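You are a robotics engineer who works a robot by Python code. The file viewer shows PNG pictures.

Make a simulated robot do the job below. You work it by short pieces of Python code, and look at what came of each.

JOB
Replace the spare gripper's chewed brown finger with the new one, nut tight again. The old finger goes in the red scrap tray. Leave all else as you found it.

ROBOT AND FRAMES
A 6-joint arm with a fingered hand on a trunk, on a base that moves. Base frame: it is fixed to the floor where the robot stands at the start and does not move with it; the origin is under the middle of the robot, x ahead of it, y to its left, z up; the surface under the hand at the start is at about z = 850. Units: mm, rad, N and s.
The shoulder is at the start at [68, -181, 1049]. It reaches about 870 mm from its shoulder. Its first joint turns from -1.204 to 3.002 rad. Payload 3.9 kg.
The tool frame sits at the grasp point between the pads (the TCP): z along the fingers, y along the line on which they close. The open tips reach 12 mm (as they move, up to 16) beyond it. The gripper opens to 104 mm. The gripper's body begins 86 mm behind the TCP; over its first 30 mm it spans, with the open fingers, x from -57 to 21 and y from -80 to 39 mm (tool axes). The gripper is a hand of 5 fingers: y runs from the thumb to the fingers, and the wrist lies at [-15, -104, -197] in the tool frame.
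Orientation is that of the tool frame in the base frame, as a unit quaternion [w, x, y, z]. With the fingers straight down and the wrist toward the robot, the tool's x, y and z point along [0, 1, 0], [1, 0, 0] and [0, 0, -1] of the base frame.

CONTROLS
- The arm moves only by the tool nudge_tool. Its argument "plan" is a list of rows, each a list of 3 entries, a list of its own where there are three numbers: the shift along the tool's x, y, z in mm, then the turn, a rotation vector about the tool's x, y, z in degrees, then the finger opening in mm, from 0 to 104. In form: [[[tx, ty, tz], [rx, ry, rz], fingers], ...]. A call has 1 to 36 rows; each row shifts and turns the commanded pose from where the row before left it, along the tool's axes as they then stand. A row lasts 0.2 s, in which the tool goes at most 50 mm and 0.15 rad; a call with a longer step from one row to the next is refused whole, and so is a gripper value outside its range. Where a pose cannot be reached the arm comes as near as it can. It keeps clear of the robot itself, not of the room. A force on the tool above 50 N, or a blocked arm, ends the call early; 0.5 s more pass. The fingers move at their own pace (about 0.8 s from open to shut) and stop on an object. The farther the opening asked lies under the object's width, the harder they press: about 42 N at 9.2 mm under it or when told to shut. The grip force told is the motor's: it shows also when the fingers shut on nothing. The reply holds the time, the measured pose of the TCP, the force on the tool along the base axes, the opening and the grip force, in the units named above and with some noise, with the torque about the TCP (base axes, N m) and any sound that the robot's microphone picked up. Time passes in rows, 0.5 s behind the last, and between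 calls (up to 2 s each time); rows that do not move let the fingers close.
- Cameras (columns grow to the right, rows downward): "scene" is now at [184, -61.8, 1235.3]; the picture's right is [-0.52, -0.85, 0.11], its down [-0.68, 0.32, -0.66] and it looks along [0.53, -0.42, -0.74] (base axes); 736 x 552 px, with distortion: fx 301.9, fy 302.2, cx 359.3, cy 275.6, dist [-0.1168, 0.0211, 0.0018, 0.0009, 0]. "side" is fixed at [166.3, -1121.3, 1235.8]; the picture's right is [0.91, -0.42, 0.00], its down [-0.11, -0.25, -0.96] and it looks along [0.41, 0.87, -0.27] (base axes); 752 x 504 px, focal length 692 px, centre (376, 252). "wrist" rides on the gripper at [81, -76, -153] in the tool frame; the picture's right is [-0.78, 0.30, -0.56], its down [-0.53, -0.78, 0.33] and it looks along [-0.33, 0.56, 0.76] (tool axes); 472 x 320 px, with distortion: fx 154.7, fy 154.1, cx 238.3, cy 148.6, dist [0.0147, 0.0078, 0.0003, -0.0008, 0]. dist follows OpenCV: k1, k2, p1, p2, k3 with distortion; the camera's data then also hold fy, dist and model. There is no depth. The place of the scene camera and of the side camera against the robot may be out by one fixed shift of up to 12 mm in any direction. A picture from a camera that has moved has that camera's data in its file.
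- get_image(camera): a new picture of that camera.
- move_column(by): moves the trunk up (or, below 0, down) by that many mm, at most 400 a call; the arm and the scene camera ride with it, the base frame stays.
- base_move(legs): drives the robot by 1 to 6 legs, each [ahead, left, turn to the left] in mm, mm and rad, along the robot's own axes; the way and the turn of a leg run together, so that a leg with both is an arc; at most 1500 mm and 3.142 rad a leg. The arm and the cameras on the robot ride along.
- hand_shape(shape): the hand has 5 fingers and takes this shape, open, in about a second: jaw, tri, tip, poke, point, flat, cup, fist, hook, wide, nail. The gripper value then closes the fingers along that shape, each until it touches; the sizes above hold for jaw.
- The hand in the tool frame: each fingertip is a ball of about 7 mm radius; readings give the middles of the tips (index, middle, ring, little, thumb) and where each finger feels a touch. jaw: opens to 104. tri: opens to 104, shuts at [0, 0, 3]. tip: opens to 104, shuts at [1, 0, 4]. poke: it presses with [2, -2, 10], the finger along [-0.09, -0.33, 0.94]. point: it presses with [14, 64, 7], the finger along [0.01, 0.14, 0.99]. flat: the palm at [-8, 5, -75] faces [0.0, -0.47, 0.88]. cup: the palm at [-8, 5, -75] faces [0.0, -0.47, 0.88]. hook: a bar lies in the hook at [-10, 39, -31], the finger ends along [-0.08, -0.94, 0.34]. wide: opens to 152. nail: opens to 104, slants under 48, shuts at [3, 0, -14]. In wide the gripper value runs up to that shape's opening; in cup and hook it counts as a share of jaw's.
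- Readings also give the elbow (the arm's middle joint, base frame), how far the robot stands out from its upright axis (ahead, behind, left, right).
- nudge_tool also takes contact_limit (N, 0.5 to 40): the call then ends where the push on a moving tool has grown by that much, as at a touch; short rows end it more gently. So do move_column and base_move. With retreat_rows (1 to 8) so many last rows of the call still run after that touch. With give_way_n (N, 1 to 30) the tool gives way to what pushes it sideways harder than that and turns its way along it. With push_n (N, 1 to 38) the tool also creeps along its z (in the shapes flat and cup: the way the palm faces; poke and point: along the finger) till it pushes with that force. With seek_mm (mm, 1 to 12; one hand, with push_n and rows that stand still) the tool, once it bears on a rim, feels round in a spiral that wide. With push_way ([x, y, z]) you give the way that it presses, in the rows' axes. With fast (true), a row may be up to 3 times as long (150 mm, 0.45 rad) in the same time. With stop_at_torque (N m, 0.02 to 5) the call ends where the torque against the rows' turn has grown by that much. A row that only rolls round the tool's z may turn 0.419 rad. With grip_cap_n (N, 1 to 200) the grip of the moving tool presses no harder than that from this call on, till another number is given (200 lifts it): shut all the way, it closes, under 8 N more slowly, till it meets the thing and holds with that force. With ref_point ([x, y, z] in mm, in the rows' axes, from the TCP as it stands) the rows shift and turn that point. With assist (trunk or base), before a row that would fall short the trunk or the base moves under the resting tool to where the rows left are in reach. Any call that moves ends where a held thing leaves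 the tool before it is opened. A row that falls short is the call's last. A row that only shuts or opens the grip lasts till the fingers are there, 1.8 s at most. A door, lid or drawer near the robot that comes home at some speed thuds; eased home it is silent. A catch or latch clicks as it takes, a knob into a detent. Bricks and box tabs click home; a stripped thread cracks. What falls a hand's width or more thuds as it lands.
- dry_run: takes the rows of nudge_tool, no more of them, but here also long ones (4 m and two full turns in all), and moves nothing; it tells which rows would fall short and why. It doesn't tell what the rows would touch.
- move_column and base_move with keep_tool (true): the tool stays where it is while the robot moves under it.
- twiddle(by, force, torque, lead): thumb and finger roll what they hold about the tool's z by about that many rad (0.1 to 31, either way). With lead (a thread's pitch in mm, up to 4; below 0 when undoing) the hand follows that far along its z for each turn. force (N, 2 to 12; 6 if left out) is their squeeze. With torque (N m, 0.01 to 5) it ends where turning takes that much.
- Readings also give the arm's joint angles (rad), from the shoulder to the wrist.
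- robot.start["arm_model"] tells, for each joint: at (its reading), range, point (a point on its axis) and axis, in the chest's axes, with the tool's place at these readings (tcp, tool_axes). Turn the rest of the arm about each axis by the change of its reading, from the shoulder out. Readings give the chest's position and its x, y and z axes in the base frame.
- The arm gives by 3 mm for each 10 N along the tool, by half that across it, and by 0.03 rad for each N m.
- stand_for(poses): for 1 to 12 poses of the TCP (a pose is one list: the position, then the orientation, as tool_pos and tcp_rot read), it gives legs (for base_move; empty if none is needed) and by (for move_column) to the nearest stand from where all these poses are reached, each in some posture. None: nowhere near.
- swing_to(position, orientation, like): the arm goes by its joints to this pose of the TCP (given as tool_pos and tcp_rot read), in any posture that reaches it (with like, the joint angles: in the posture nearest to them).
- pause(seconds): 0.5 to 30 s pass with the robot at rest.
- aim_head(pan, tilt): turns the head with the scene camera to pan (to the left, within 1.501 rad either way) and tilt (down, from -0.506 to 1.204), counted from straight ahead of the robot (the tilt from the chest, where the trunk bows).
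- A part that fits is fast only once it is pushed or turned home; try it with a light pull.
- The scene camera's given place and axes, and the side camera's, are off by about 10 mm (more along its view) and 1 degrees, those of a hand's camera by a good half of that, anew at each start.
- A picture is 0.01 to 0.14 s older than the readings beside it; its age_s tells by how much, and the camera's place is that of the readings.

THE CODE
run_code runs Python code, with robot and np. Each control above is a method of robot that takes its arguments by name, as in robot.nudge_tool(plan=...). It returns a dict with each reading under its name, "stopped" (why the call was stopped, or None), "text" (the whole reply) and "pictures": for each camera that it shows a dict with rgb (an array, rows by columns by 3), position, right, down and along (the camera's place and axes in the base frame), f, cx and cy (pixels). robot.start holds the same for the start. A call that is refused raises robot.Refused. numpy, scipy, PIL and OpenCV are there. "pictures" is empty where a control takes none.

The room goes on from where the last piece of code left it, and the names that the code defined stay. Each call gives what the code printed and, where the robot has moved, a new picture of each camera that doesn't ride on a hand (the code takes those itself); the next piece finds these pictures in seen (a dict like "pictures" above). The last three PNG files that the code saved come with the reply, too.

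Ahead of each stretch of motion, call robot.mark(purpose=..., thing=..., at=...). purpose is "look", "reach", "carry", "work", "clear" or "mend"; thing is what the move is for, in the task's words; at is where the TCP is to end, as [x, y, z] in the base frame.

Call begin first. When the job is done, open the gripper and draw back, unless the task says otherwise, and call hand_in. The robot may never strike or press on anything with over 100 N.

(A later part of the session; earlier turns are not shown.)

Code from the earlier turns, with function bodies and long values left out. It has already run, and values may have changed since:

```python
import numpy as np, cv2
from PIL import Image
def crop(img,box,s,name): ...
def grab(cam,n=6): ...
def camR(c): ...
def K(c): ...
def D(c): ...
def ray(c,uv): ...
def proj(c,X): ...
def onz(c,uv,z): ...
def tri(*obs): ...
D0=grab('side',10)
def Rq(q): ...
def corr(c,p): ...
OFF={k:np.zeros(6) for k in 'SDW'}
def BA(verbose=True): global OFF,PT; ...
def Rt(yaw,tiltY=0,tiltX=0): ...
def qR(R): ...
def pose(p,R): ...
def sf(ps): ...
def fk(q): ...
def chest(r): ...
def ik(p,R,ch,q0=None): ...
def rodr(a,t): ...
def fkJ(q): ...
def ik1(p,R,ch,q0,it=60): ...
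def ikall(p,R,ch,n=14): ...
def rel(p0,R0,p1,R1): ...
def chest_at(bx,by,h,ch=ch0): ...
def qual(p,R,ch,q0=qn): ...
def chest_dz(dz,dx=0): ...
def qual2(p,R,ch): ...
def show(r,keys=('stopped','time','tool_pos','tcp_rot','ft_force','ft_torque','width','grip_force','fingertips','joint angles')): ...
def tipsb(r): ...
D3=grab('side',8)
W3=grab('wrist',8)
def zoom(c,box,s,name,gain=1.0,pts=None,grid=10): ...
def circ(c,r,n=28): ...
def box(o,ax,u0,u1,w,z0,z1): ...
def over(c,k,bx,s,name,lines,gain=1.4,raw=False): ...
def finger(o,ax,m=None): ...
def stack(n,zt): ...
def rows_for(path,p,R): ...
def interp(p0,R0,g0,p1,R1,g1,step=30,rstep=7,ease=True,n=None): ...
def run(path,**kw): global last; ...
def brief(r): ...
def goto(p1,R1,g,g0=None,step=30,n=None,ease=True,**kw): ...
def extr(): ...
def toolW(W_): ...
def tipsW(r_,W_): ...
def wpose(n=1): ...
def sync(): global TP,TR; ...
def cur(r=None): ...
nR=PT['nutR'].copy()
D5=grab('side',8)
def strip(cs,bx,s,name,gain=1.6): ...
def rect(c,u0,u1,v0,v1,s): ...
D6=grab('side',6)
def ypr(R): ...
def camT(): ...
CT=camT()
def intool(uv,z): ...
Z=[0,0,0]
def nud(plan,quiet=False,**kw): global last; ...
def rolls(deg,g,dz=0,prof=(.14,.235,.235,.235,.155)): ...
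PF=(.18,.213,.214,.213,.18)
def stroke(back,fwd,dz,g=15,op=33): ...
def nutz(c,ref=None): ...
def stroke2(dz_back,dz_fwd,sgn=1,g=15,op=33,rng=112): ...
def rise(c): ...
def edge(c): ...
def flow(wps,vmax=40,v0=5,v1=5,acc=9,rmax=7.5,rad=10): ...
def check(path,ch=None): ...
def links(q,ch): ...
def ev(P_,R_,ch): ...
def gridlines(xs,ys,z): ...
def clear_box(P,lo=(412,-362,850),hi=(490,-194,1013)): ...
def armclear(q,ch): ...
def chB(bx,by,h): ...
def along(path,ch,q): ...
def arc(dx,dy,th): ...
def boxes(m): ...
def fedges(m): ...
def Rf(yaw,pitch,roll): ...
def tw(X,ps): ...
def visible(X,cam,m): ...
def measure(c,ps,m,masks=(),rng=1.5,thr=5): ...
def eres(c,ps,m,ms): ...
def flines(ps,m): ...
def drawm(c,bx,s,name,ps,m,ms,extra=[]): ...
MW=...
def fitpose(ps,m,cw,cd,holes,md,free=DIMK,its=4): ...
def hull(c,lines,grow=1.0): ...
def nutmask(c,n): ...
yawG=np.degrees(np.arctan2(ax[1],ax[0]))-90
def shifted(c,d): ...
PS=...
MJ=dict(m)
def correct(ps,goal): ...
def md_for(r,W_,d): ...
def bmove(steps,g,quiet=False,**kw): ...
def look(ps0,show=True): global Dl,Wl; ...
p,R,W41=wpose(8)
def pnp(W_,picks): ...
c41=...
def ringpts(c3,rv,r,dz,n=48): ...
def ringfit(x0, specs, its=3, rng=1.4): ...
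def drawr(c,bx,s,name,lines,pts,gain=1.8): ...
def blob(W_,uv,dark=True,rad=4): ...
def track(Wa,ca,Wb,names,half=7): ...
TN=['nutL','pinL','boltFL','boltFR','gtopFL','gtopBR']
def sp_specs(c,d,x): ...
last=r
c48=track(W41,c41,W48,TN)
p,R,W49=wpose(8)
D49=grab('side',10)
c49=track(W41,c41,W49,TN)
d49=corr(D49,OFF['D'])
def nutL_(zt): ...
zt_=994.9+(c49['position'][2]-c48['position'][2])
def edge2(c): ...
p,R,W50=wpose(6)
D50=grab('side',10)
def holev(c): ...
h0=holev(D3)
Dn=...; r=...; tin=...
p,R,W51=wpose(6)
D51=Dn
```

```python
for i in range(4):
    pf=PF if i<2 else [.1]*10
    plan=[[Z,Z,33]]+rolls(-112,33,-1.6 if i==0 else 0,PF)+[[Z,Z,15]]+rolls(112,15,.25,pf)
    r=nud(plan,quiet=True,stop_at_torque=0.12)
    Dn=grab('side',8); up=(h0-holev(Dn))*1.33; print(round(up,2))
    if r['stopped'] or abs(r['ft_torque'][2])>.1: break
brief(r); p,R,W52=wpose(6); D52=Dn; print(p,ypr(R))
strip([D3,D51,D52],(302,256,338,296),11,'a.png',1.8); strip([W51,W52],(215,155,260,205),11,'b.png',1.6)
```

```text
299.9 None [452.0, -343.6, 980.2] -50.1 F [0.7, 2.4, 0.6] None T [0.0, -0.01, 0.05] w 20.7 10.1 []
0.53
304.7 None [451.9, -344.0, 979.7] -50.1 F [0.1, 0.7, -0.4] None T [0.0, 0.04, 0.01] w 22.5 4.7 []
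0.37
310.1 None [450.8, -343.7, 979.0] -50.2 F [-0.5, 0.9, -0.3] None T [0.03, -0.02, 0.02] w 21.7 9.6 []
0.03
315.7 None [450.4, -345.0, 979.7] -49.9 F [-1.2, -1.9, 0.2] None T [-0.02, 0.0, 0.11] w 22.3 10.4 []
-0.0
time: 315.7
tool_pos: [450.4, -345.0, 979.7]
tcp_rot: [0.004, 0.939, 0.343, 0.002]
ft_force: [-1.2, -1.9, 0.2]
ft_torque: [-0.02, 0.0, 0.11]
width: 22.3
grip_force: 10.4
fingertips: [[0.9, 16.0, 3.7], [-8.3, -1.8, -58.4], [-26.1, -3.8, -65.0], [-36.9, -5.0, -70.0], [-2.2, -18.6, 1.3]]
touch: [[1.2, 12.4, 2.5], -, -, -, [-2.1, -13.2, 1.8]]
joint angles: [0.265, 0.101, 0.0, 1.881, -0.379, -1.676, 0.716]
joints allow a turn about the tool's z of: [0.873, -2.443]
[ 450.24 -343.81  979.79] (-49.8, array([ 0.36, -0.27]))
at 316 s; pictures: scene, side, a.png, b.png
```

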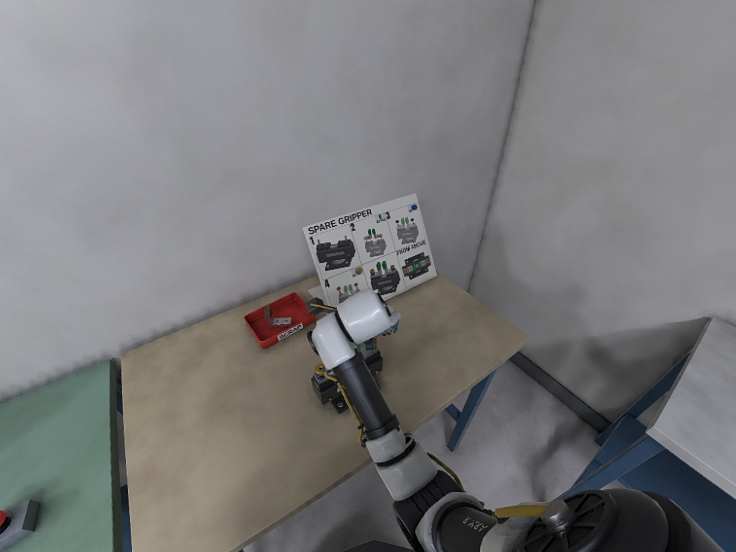

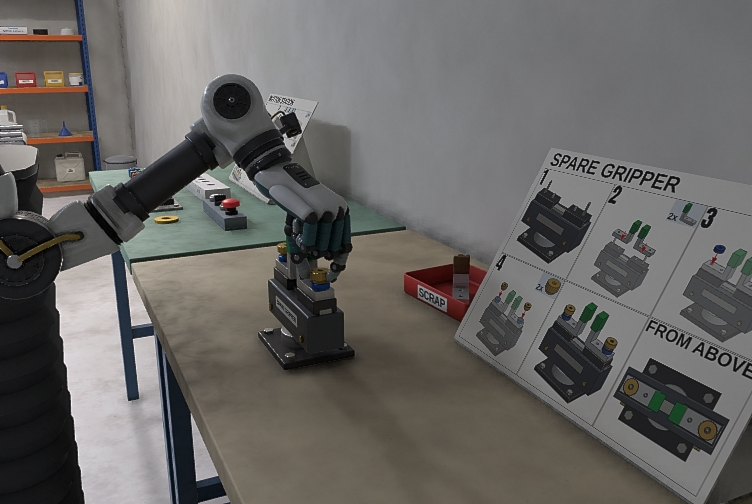

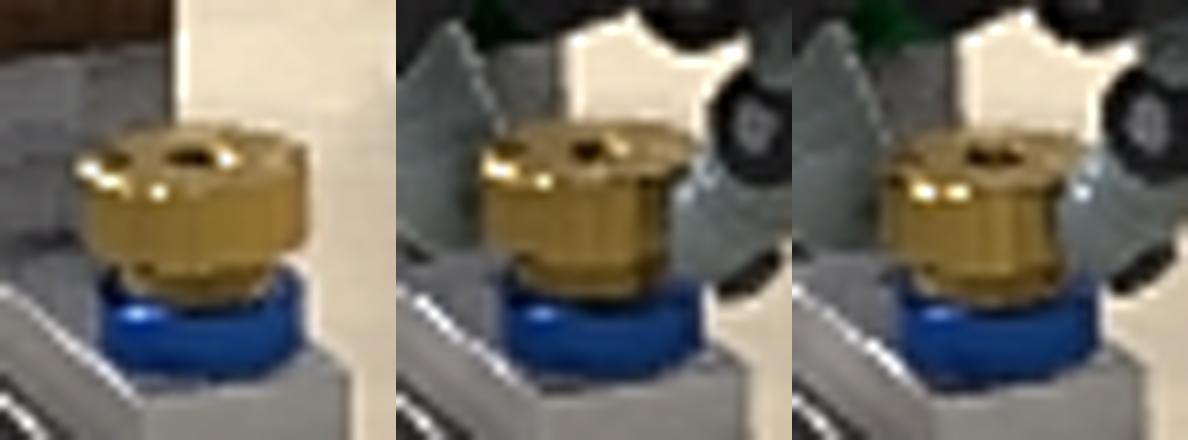

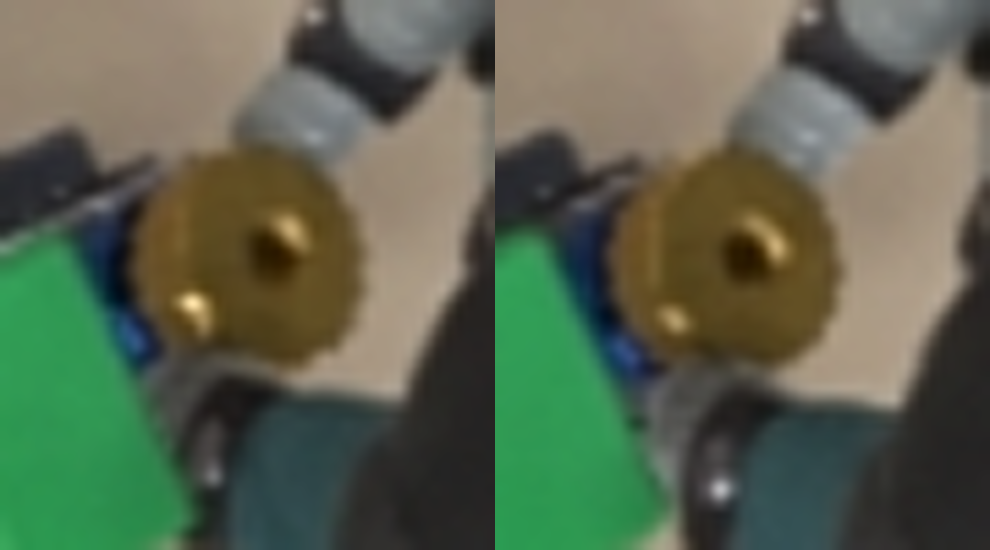

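```python
r=nud([[Z,Z,33]]+rolls(-80,33,-.8,(.22,.28,.28,.22))+[[Z,Z,33],[Z,Z,12],[Z,Z,12]],quiet=True,grip_cap_n=24); print(r.get('touch'))
W53=grab('wrist',10); D53=grab('side',10); y0=ypr(toolW(W53)[1])[0]
r=nud([[Z,[0,0,2.5],12]]*16,stop_at_torque=0.2)
W54=grab('wrist',10); D54=grab('side',10); print(y0,ypr(toolW(W54)[1]),(h0-holev(D54))*1.33)
strip([D53,D54],(302,256,338,296),14,'a.png',1.8); strip([W53,W54],(220,160,255,198),16,'b.png',1.8)
```

```text
319.2 None [452.2, -345.8, 979.9] 29.8 F [1.7, -2.9, 0.2] [0.93, -0.27, -0.14] T [0.01, -0.03, -0.03] w 21.2 23.5 []
[[1.3, 12.9, 4.1], None, None, None, [1.0, -11.5, 2.0]]
time: 324.9
tool_pos: [450.6, -345.2, 981.2]
tcp_rot: [0.002, 0.764, 0.645, 0.0]
ft_force: [0.6, 0.8, -0.7]
ft_torque: [0.02, -0.03, 0.14]
width: 19.3
grip_force: 24.2
fingertips: [[0.9, 16.9, 4.3], [-9.1, -3.3, -58.9], [-25.5, -4.3, -65.6], [-37.2, -4.9, -70.7], [1.9, -17.1, 2.5]]
touch: [[0.9, 13.7, 4.3], -, -, -, [2.3, -11.9, 2.5]]
joint angles: [0.152, 0.407, 0.0, 2.032, 0.264, -1.52, 0.302]
joints allow a turn about the tool's z of: [1.571, -1.745]
29.9 (-9.8, array([ 0.09, -0.16])) -0.13337810396848057
at 325 s; pictures: scene, side, a.png, b.png
```

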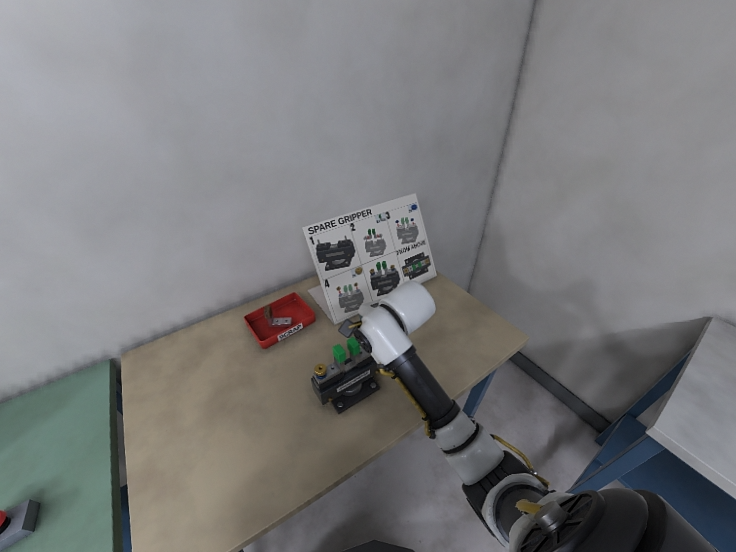

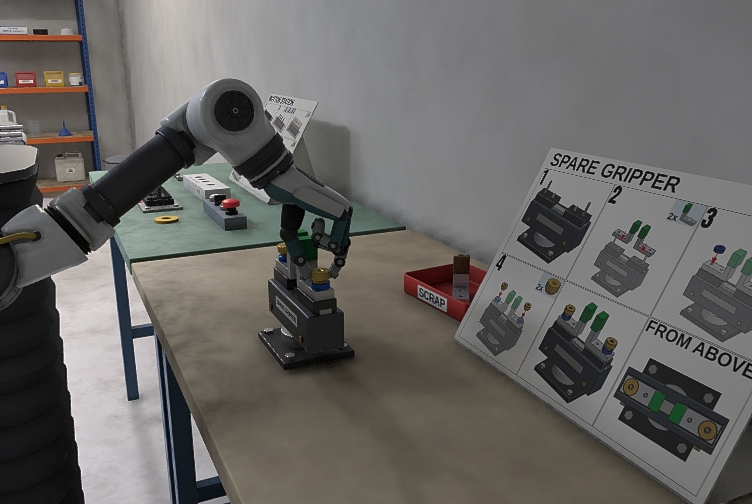

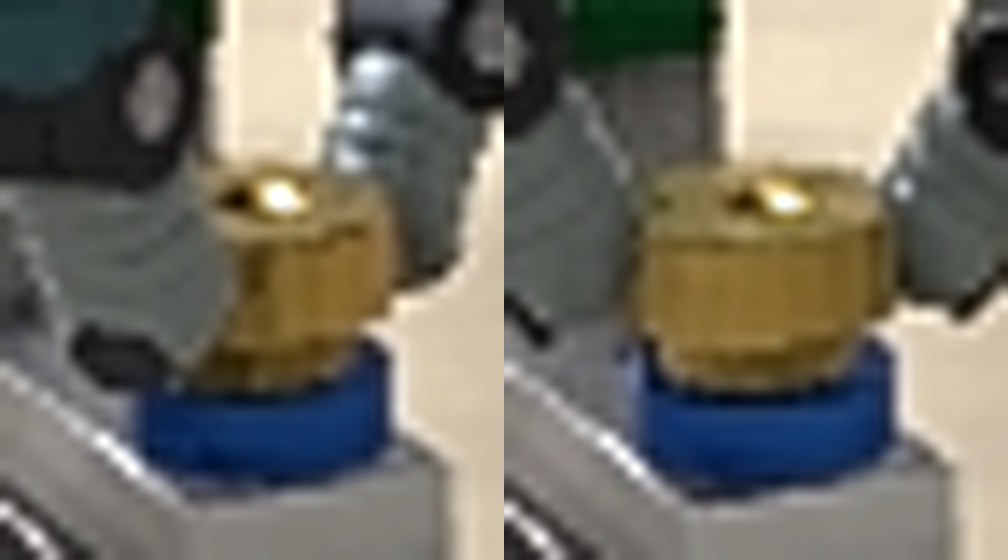

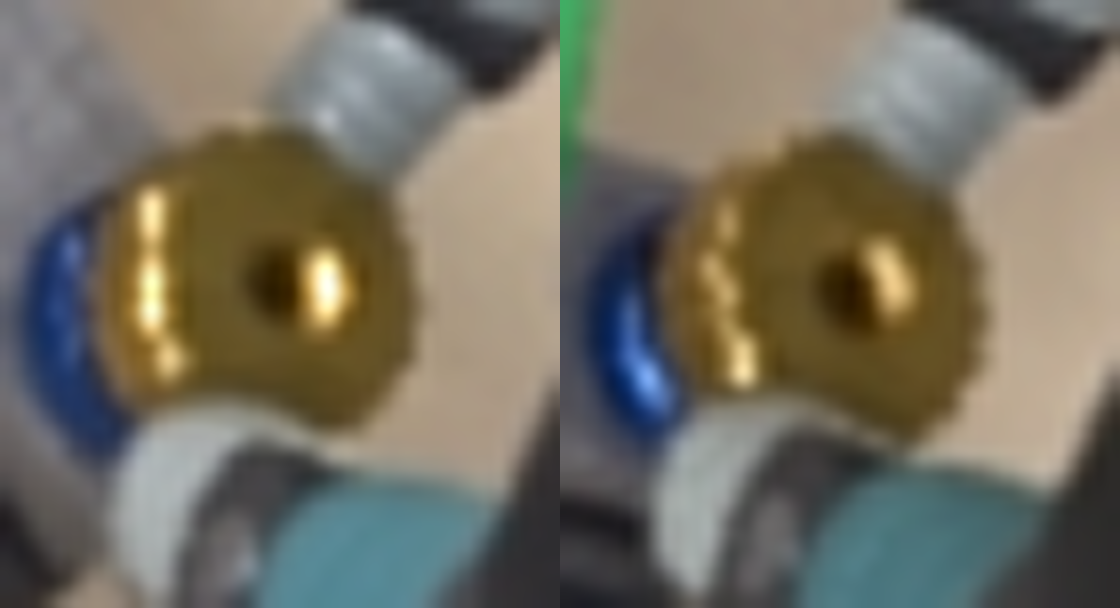

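```python
r=nud([[Z,[0,0,2],12]]*4,stop_at_torque=0.12)
W55=grab('wrist',14); D55=grab('side',14); print(ypr(toolW(W55)[1]),(h0-holev(D55))*1.33)
def unwrap(W_,cen=(238.4,178.0)):
    c3=intool(cen,-1.5); a=np.radians(np.arange(0,360,1.5)); out=[]
    for rad in np.arange(10,14.6,.25):
        X=c3+np.c_[rad*np.cos(a),rad*np.sin(a),0*a]; uv=proj(CT,X).astype(np.float32); out.append(cv2.remap(W_['rgb'],uv[None,:,0],uv[None,:,1],cv2.INTER_CUBIC)[0])
    return cv2.resize(np.clip(np.array(out)*1.9,0,255).astype(np.uint8),None,fx=4.5,fy=7,interpolation=cv2.INTER_CUBIC)
Image.fromarray(np.vstack([unwrap(w) for w in (W53,W54,W55)])).save('c.png')
strip([D54,D55],(306,262,334,288),18,'a.png',2.0); strip([W54,W55],(220,160,255,198),16,'b.png',1.8)
for c in (D54,D55): print(c['rgb'].astype(float)[274:278,311:329].mean((0,2)).round())
```

```text
time: 326.0
tool_pos: [451.3, -343.6, 980.5]
tcp_rot: [0.001, 0.805, 0.593, 0.0]
ft_force: [0.6, 1.2, 0.6]
ft_torque: [0.04, -0.03, 0.18]
width: 19.3
grip_force: 24.9
fingertips: [[0.9, 16.9, 4.3], [-9.1, -3.3, -58.9], [-25.5, -4.3, -65.6], [-37.2, -4.9, -70.7], [0.2, -17.0, 2.7]]
touch: [[-0.3, 13.2, 3.9], -, -, -, [0.4, -12.9, 1.8]]
joint angles: [0.171, 0.333, 0.0, 2.018, 0.126, -1.56, 0.374]
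joints allow a turn about the tool's z of: [1.396, -1.92]
(-17.4, array([ 0.08, -0.2 ])) -0.1427713102245815
[36. 52. 50. 52. 57. 56. 55. 57. 54. 54. 54. 51. 51. 51. 46. 47. 48. 37.]
[42. 50. 42. 56. 53. 51. 55. 54. 54. 53. 52. 52. 51. 51. 48. 51. 47. 42.]
at 326 s; pictures: scene, side, c.png, a.png, b.png
```

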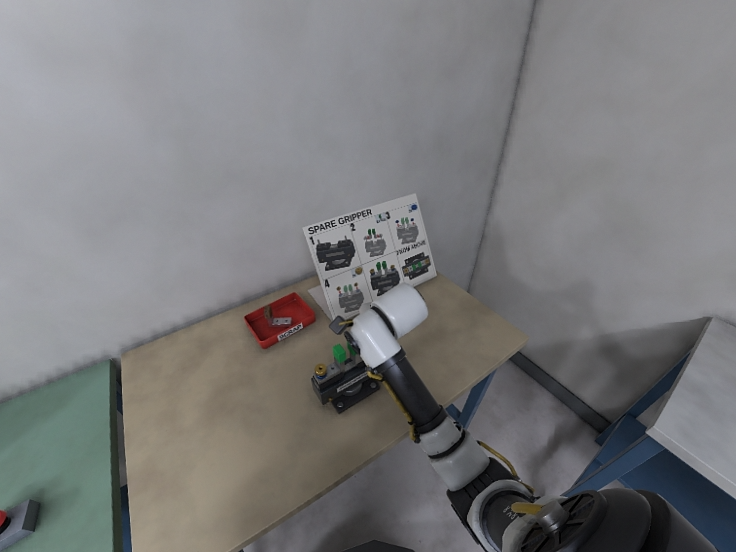

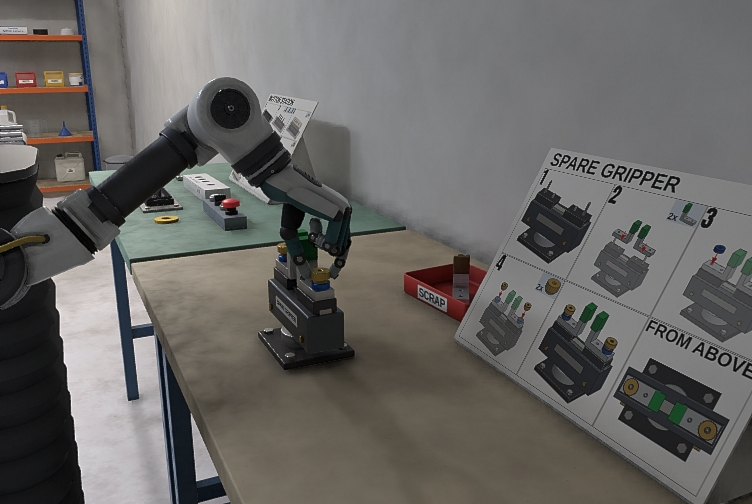

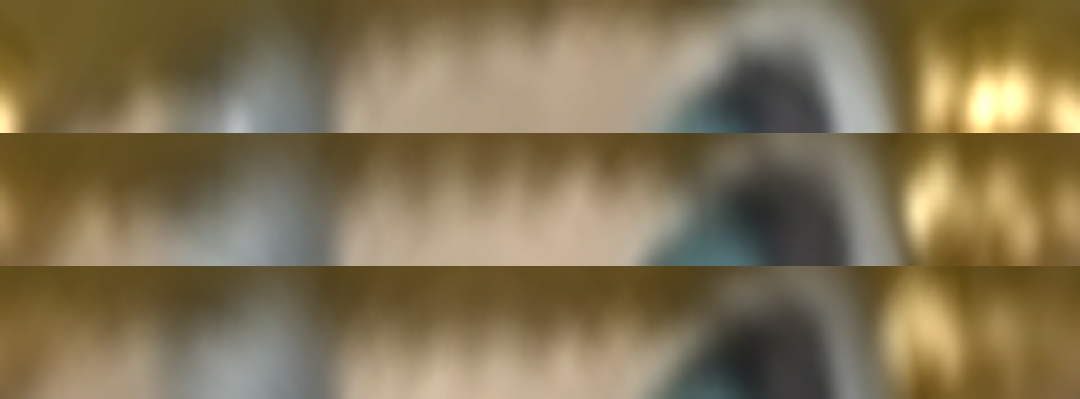

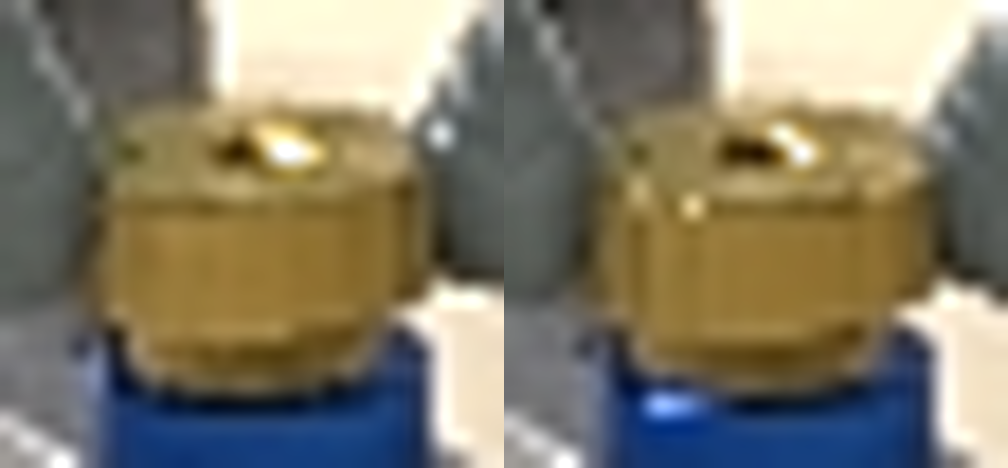

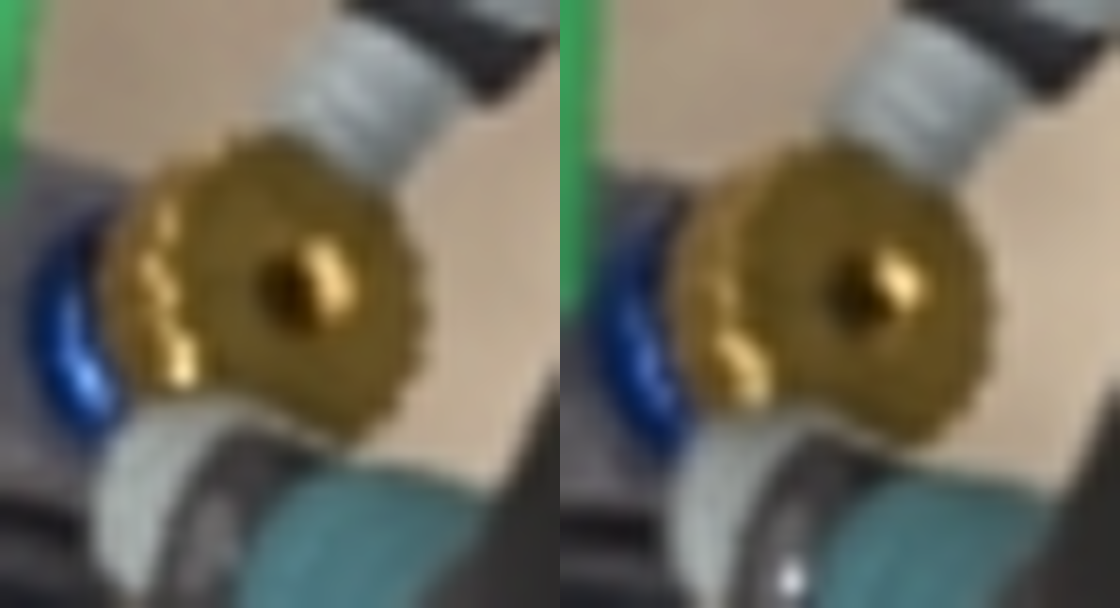

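```python
r=nud([[Z,[0,0,2.5],12]]*10,stop_at_torque=0.07)
W56=grab('wrist',14); D56=grab('side',14); print(ypr(toolW(W56)[1]),(h0-holev(D56))*1.33)
Image.fromarray(np.vstack([unwrap(w) for w in (W54,W55,W56)])).save('c.png')
strip([D55,D56],(306,262,334,288),18,'a.png',2.0)
```

```text
time: 328.2
tool_pos: [451.1, -342.3, 980.1]
tcp_rot: [0.002, 0.879, 0.477, -0.001]
ft_force: [0.6, 1.9, 0.1]
ft_torque: [-0.02, -0.01, 0.23]
width: 19.8
grip_force: 24.3
fingertips: [[0.3, 16.4, 3.3], [-9.1, -3.3, -58.9], [-25.5, -4.3, -65.6], [-37.2, -4.9, -70.7], [-2.4, -18.6, 1.8]]
touch: [[-0.8, 12.2, 2.3], -, -, -, [-1.6, -12.7, 1.8]]
joint angles: [0.222, 0.197, 0.0, 1.96, -0.143, -1.623, 0.52]
joints allow a turn about the tool's z of: [1.047, -2.094]
stopped in row 7: the torque grew by the amount asked; the commanded pose is now the measured one
(-33.0, array([-0.11, -0.2 ])) -0.17726745555703816
at 328 s; pictures: scene, side, c.png, a.png
```

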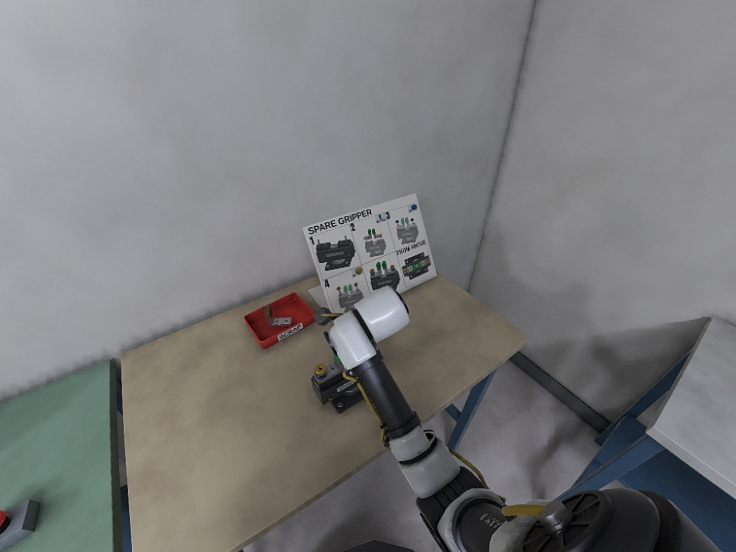

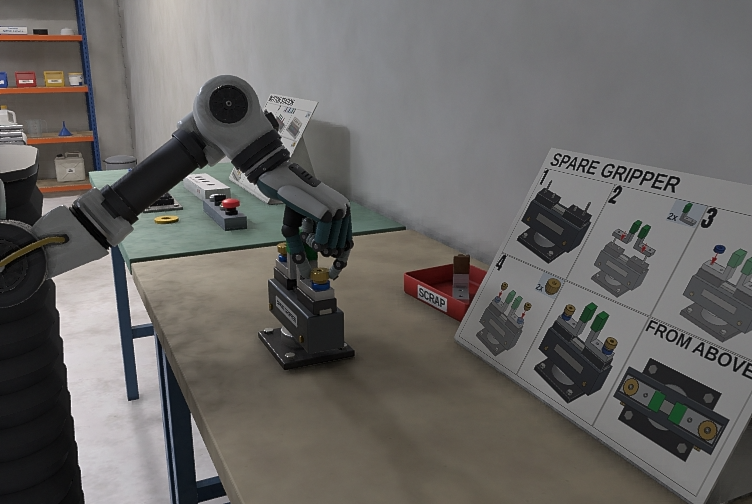

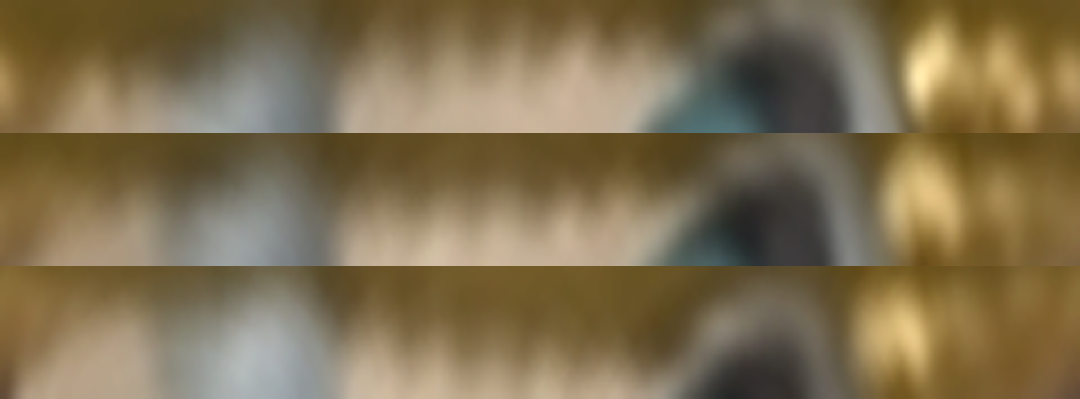

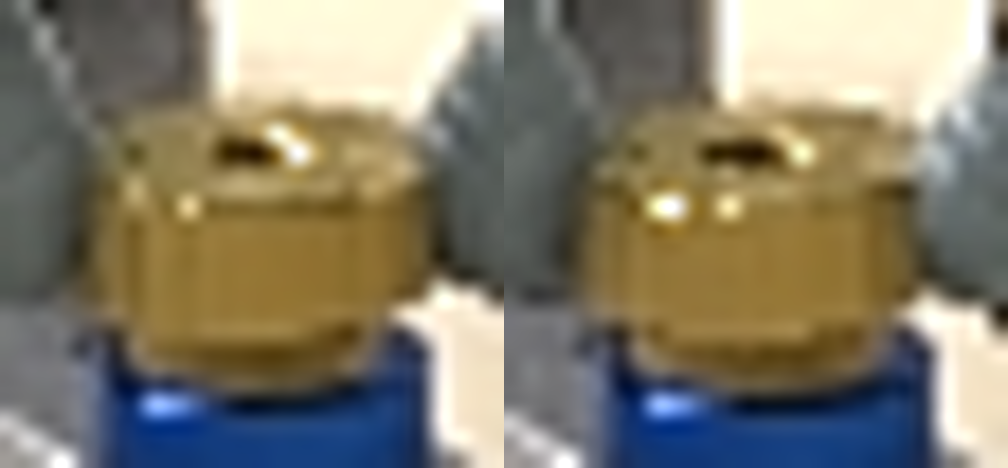

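```python
robot.mark(purpose='clear',thing='nut',at=[420,-410,1090])
r=nud([[Z,Z,38]],quiet=True)
p,R=cur()
path=flow([(p,R,38),(p+[0,-2,55],R,42),([430,-400,1085],Rt(-20),70)],v0=7,v1=6,rad=9)
print(along(path,chest(last),np.array(last['joint angles']))[0])
r=run(path,grip_cap_n=200)
p,R,W57=wpose(10); D57=grab('side',14); S57=grab('scene',8); print((h0-holev(D57))*1.33)
strip([D0,D57],(255,220,360,375),5,'a.png',1.6); zoom(W57,(90,60,300,220),5,'b.png',1.3,grid=50); zoom(S57,(230,280,420,425),5,'c.png',1.3,grid=50)
c57=track(W3,corr(W3,OFF['W']),W57,TN); d57=corr(D57,OFF['D'])
MWold=MW; MW=[nutmask(c57,nR)]
psF,_,a,b,sd=fitpose(np.array([nR[0],nR[1],947.4,yawG,0,0]),MJ,c57,d57,[],[nutmask(d57,nR)],free=[]); print('new finger',psF,'left',PS['L'])
```

```text
329.6 None [451.4, -342.1, 980.4] -33.4 F [-0.2, -0.8, 0.3] [-0.43, -0.09, -0.16] T [-0.01, -0.01, -0.02] w 40.8 0.0 []
[ 0.01 36.07  0.2  80.53]
time: 331.6
tool_pos: [429.9, -400.3, 1083.3]
tcp_rot: [0.0, 0.819, 0.573, 0.003]
ft_force: [-0.2, -0.2, 0.4]
ft_torque: [-0.01, 0.02, 0.02]
width: 69.9
grip_force: 0.0
fingertips: [[0.2, 40.6, 4.5], [-9.0, -4.4, -47.0], [-25.1, -6.7, -54.9], [-36.0, -7.5, -60.9], [-0.3, -43.6, 3.8]]
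joint angles: [0.209, 0.794, 0.0, 2.176, 0.529, -1.682, 0.675]
joints allow a turn about the tool's z of: [0.524, -1.745]
0.010038653822664969
shift [-2.2  -3.28 -0.67] [-0.41  0.45 -0.09] 2.7570374970450473
new finger [ 451.52 -343.05  947.07    2.01    0.14   -0.31] left [ 448.3  -211.73  947.35  180.7     0.      0.  ]
at 332 s; pictures: scene, side, a.png, b.png, c.png
```

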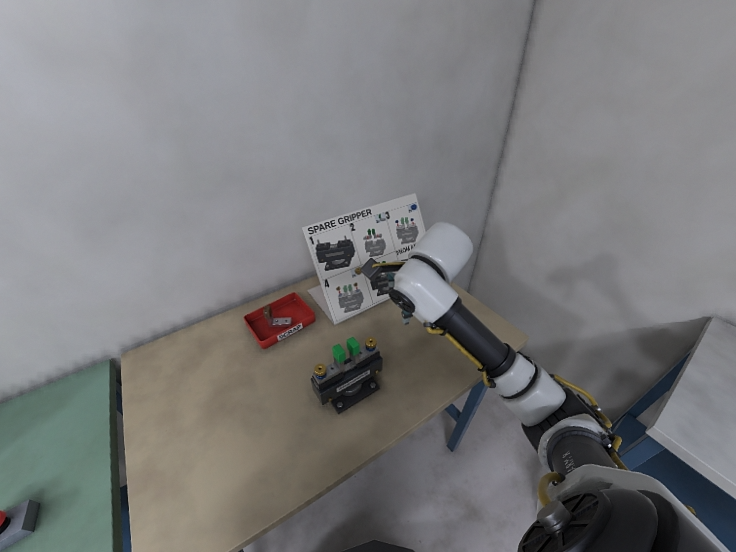

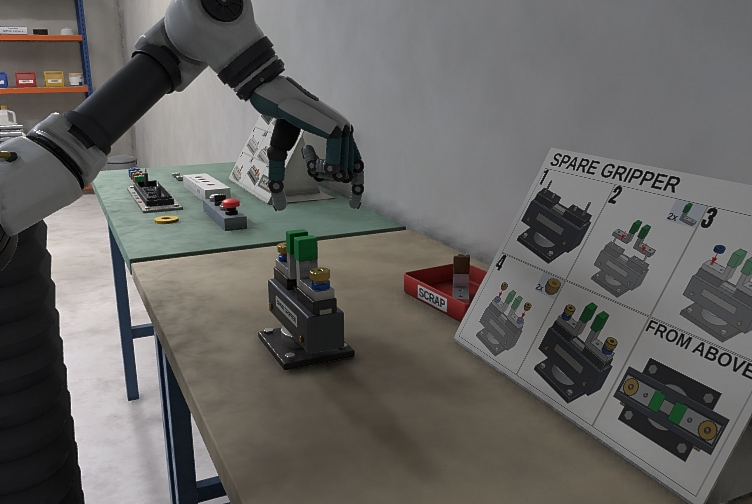

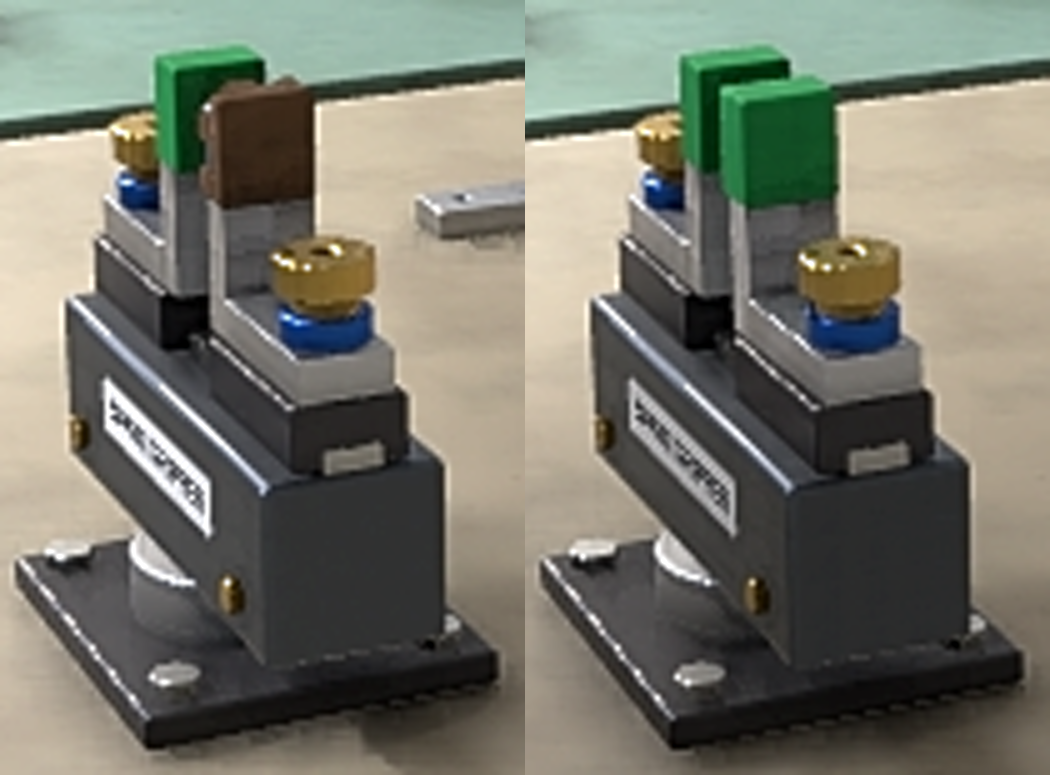

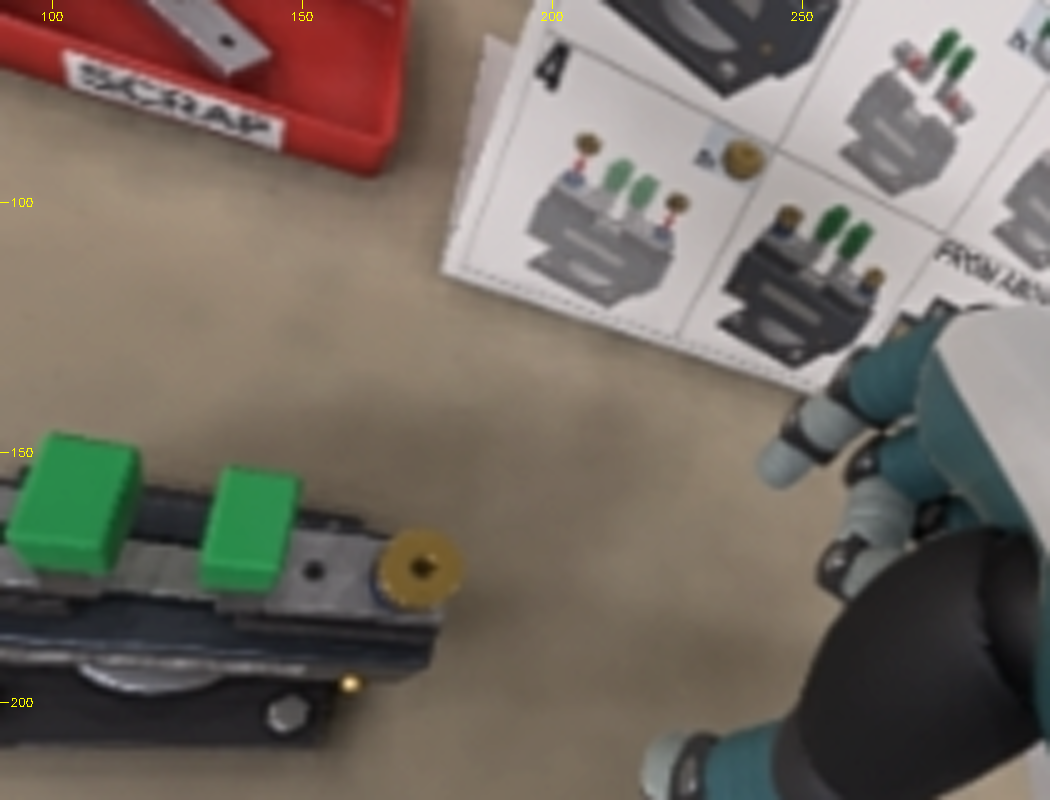

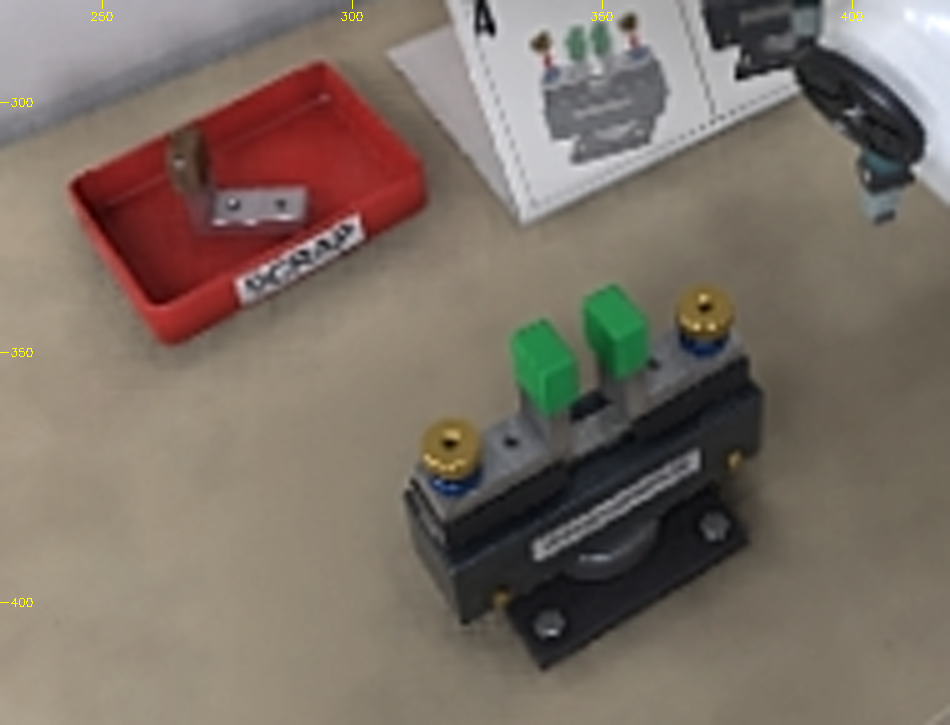

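Request:
hand_in()

```text
Handed in.
```

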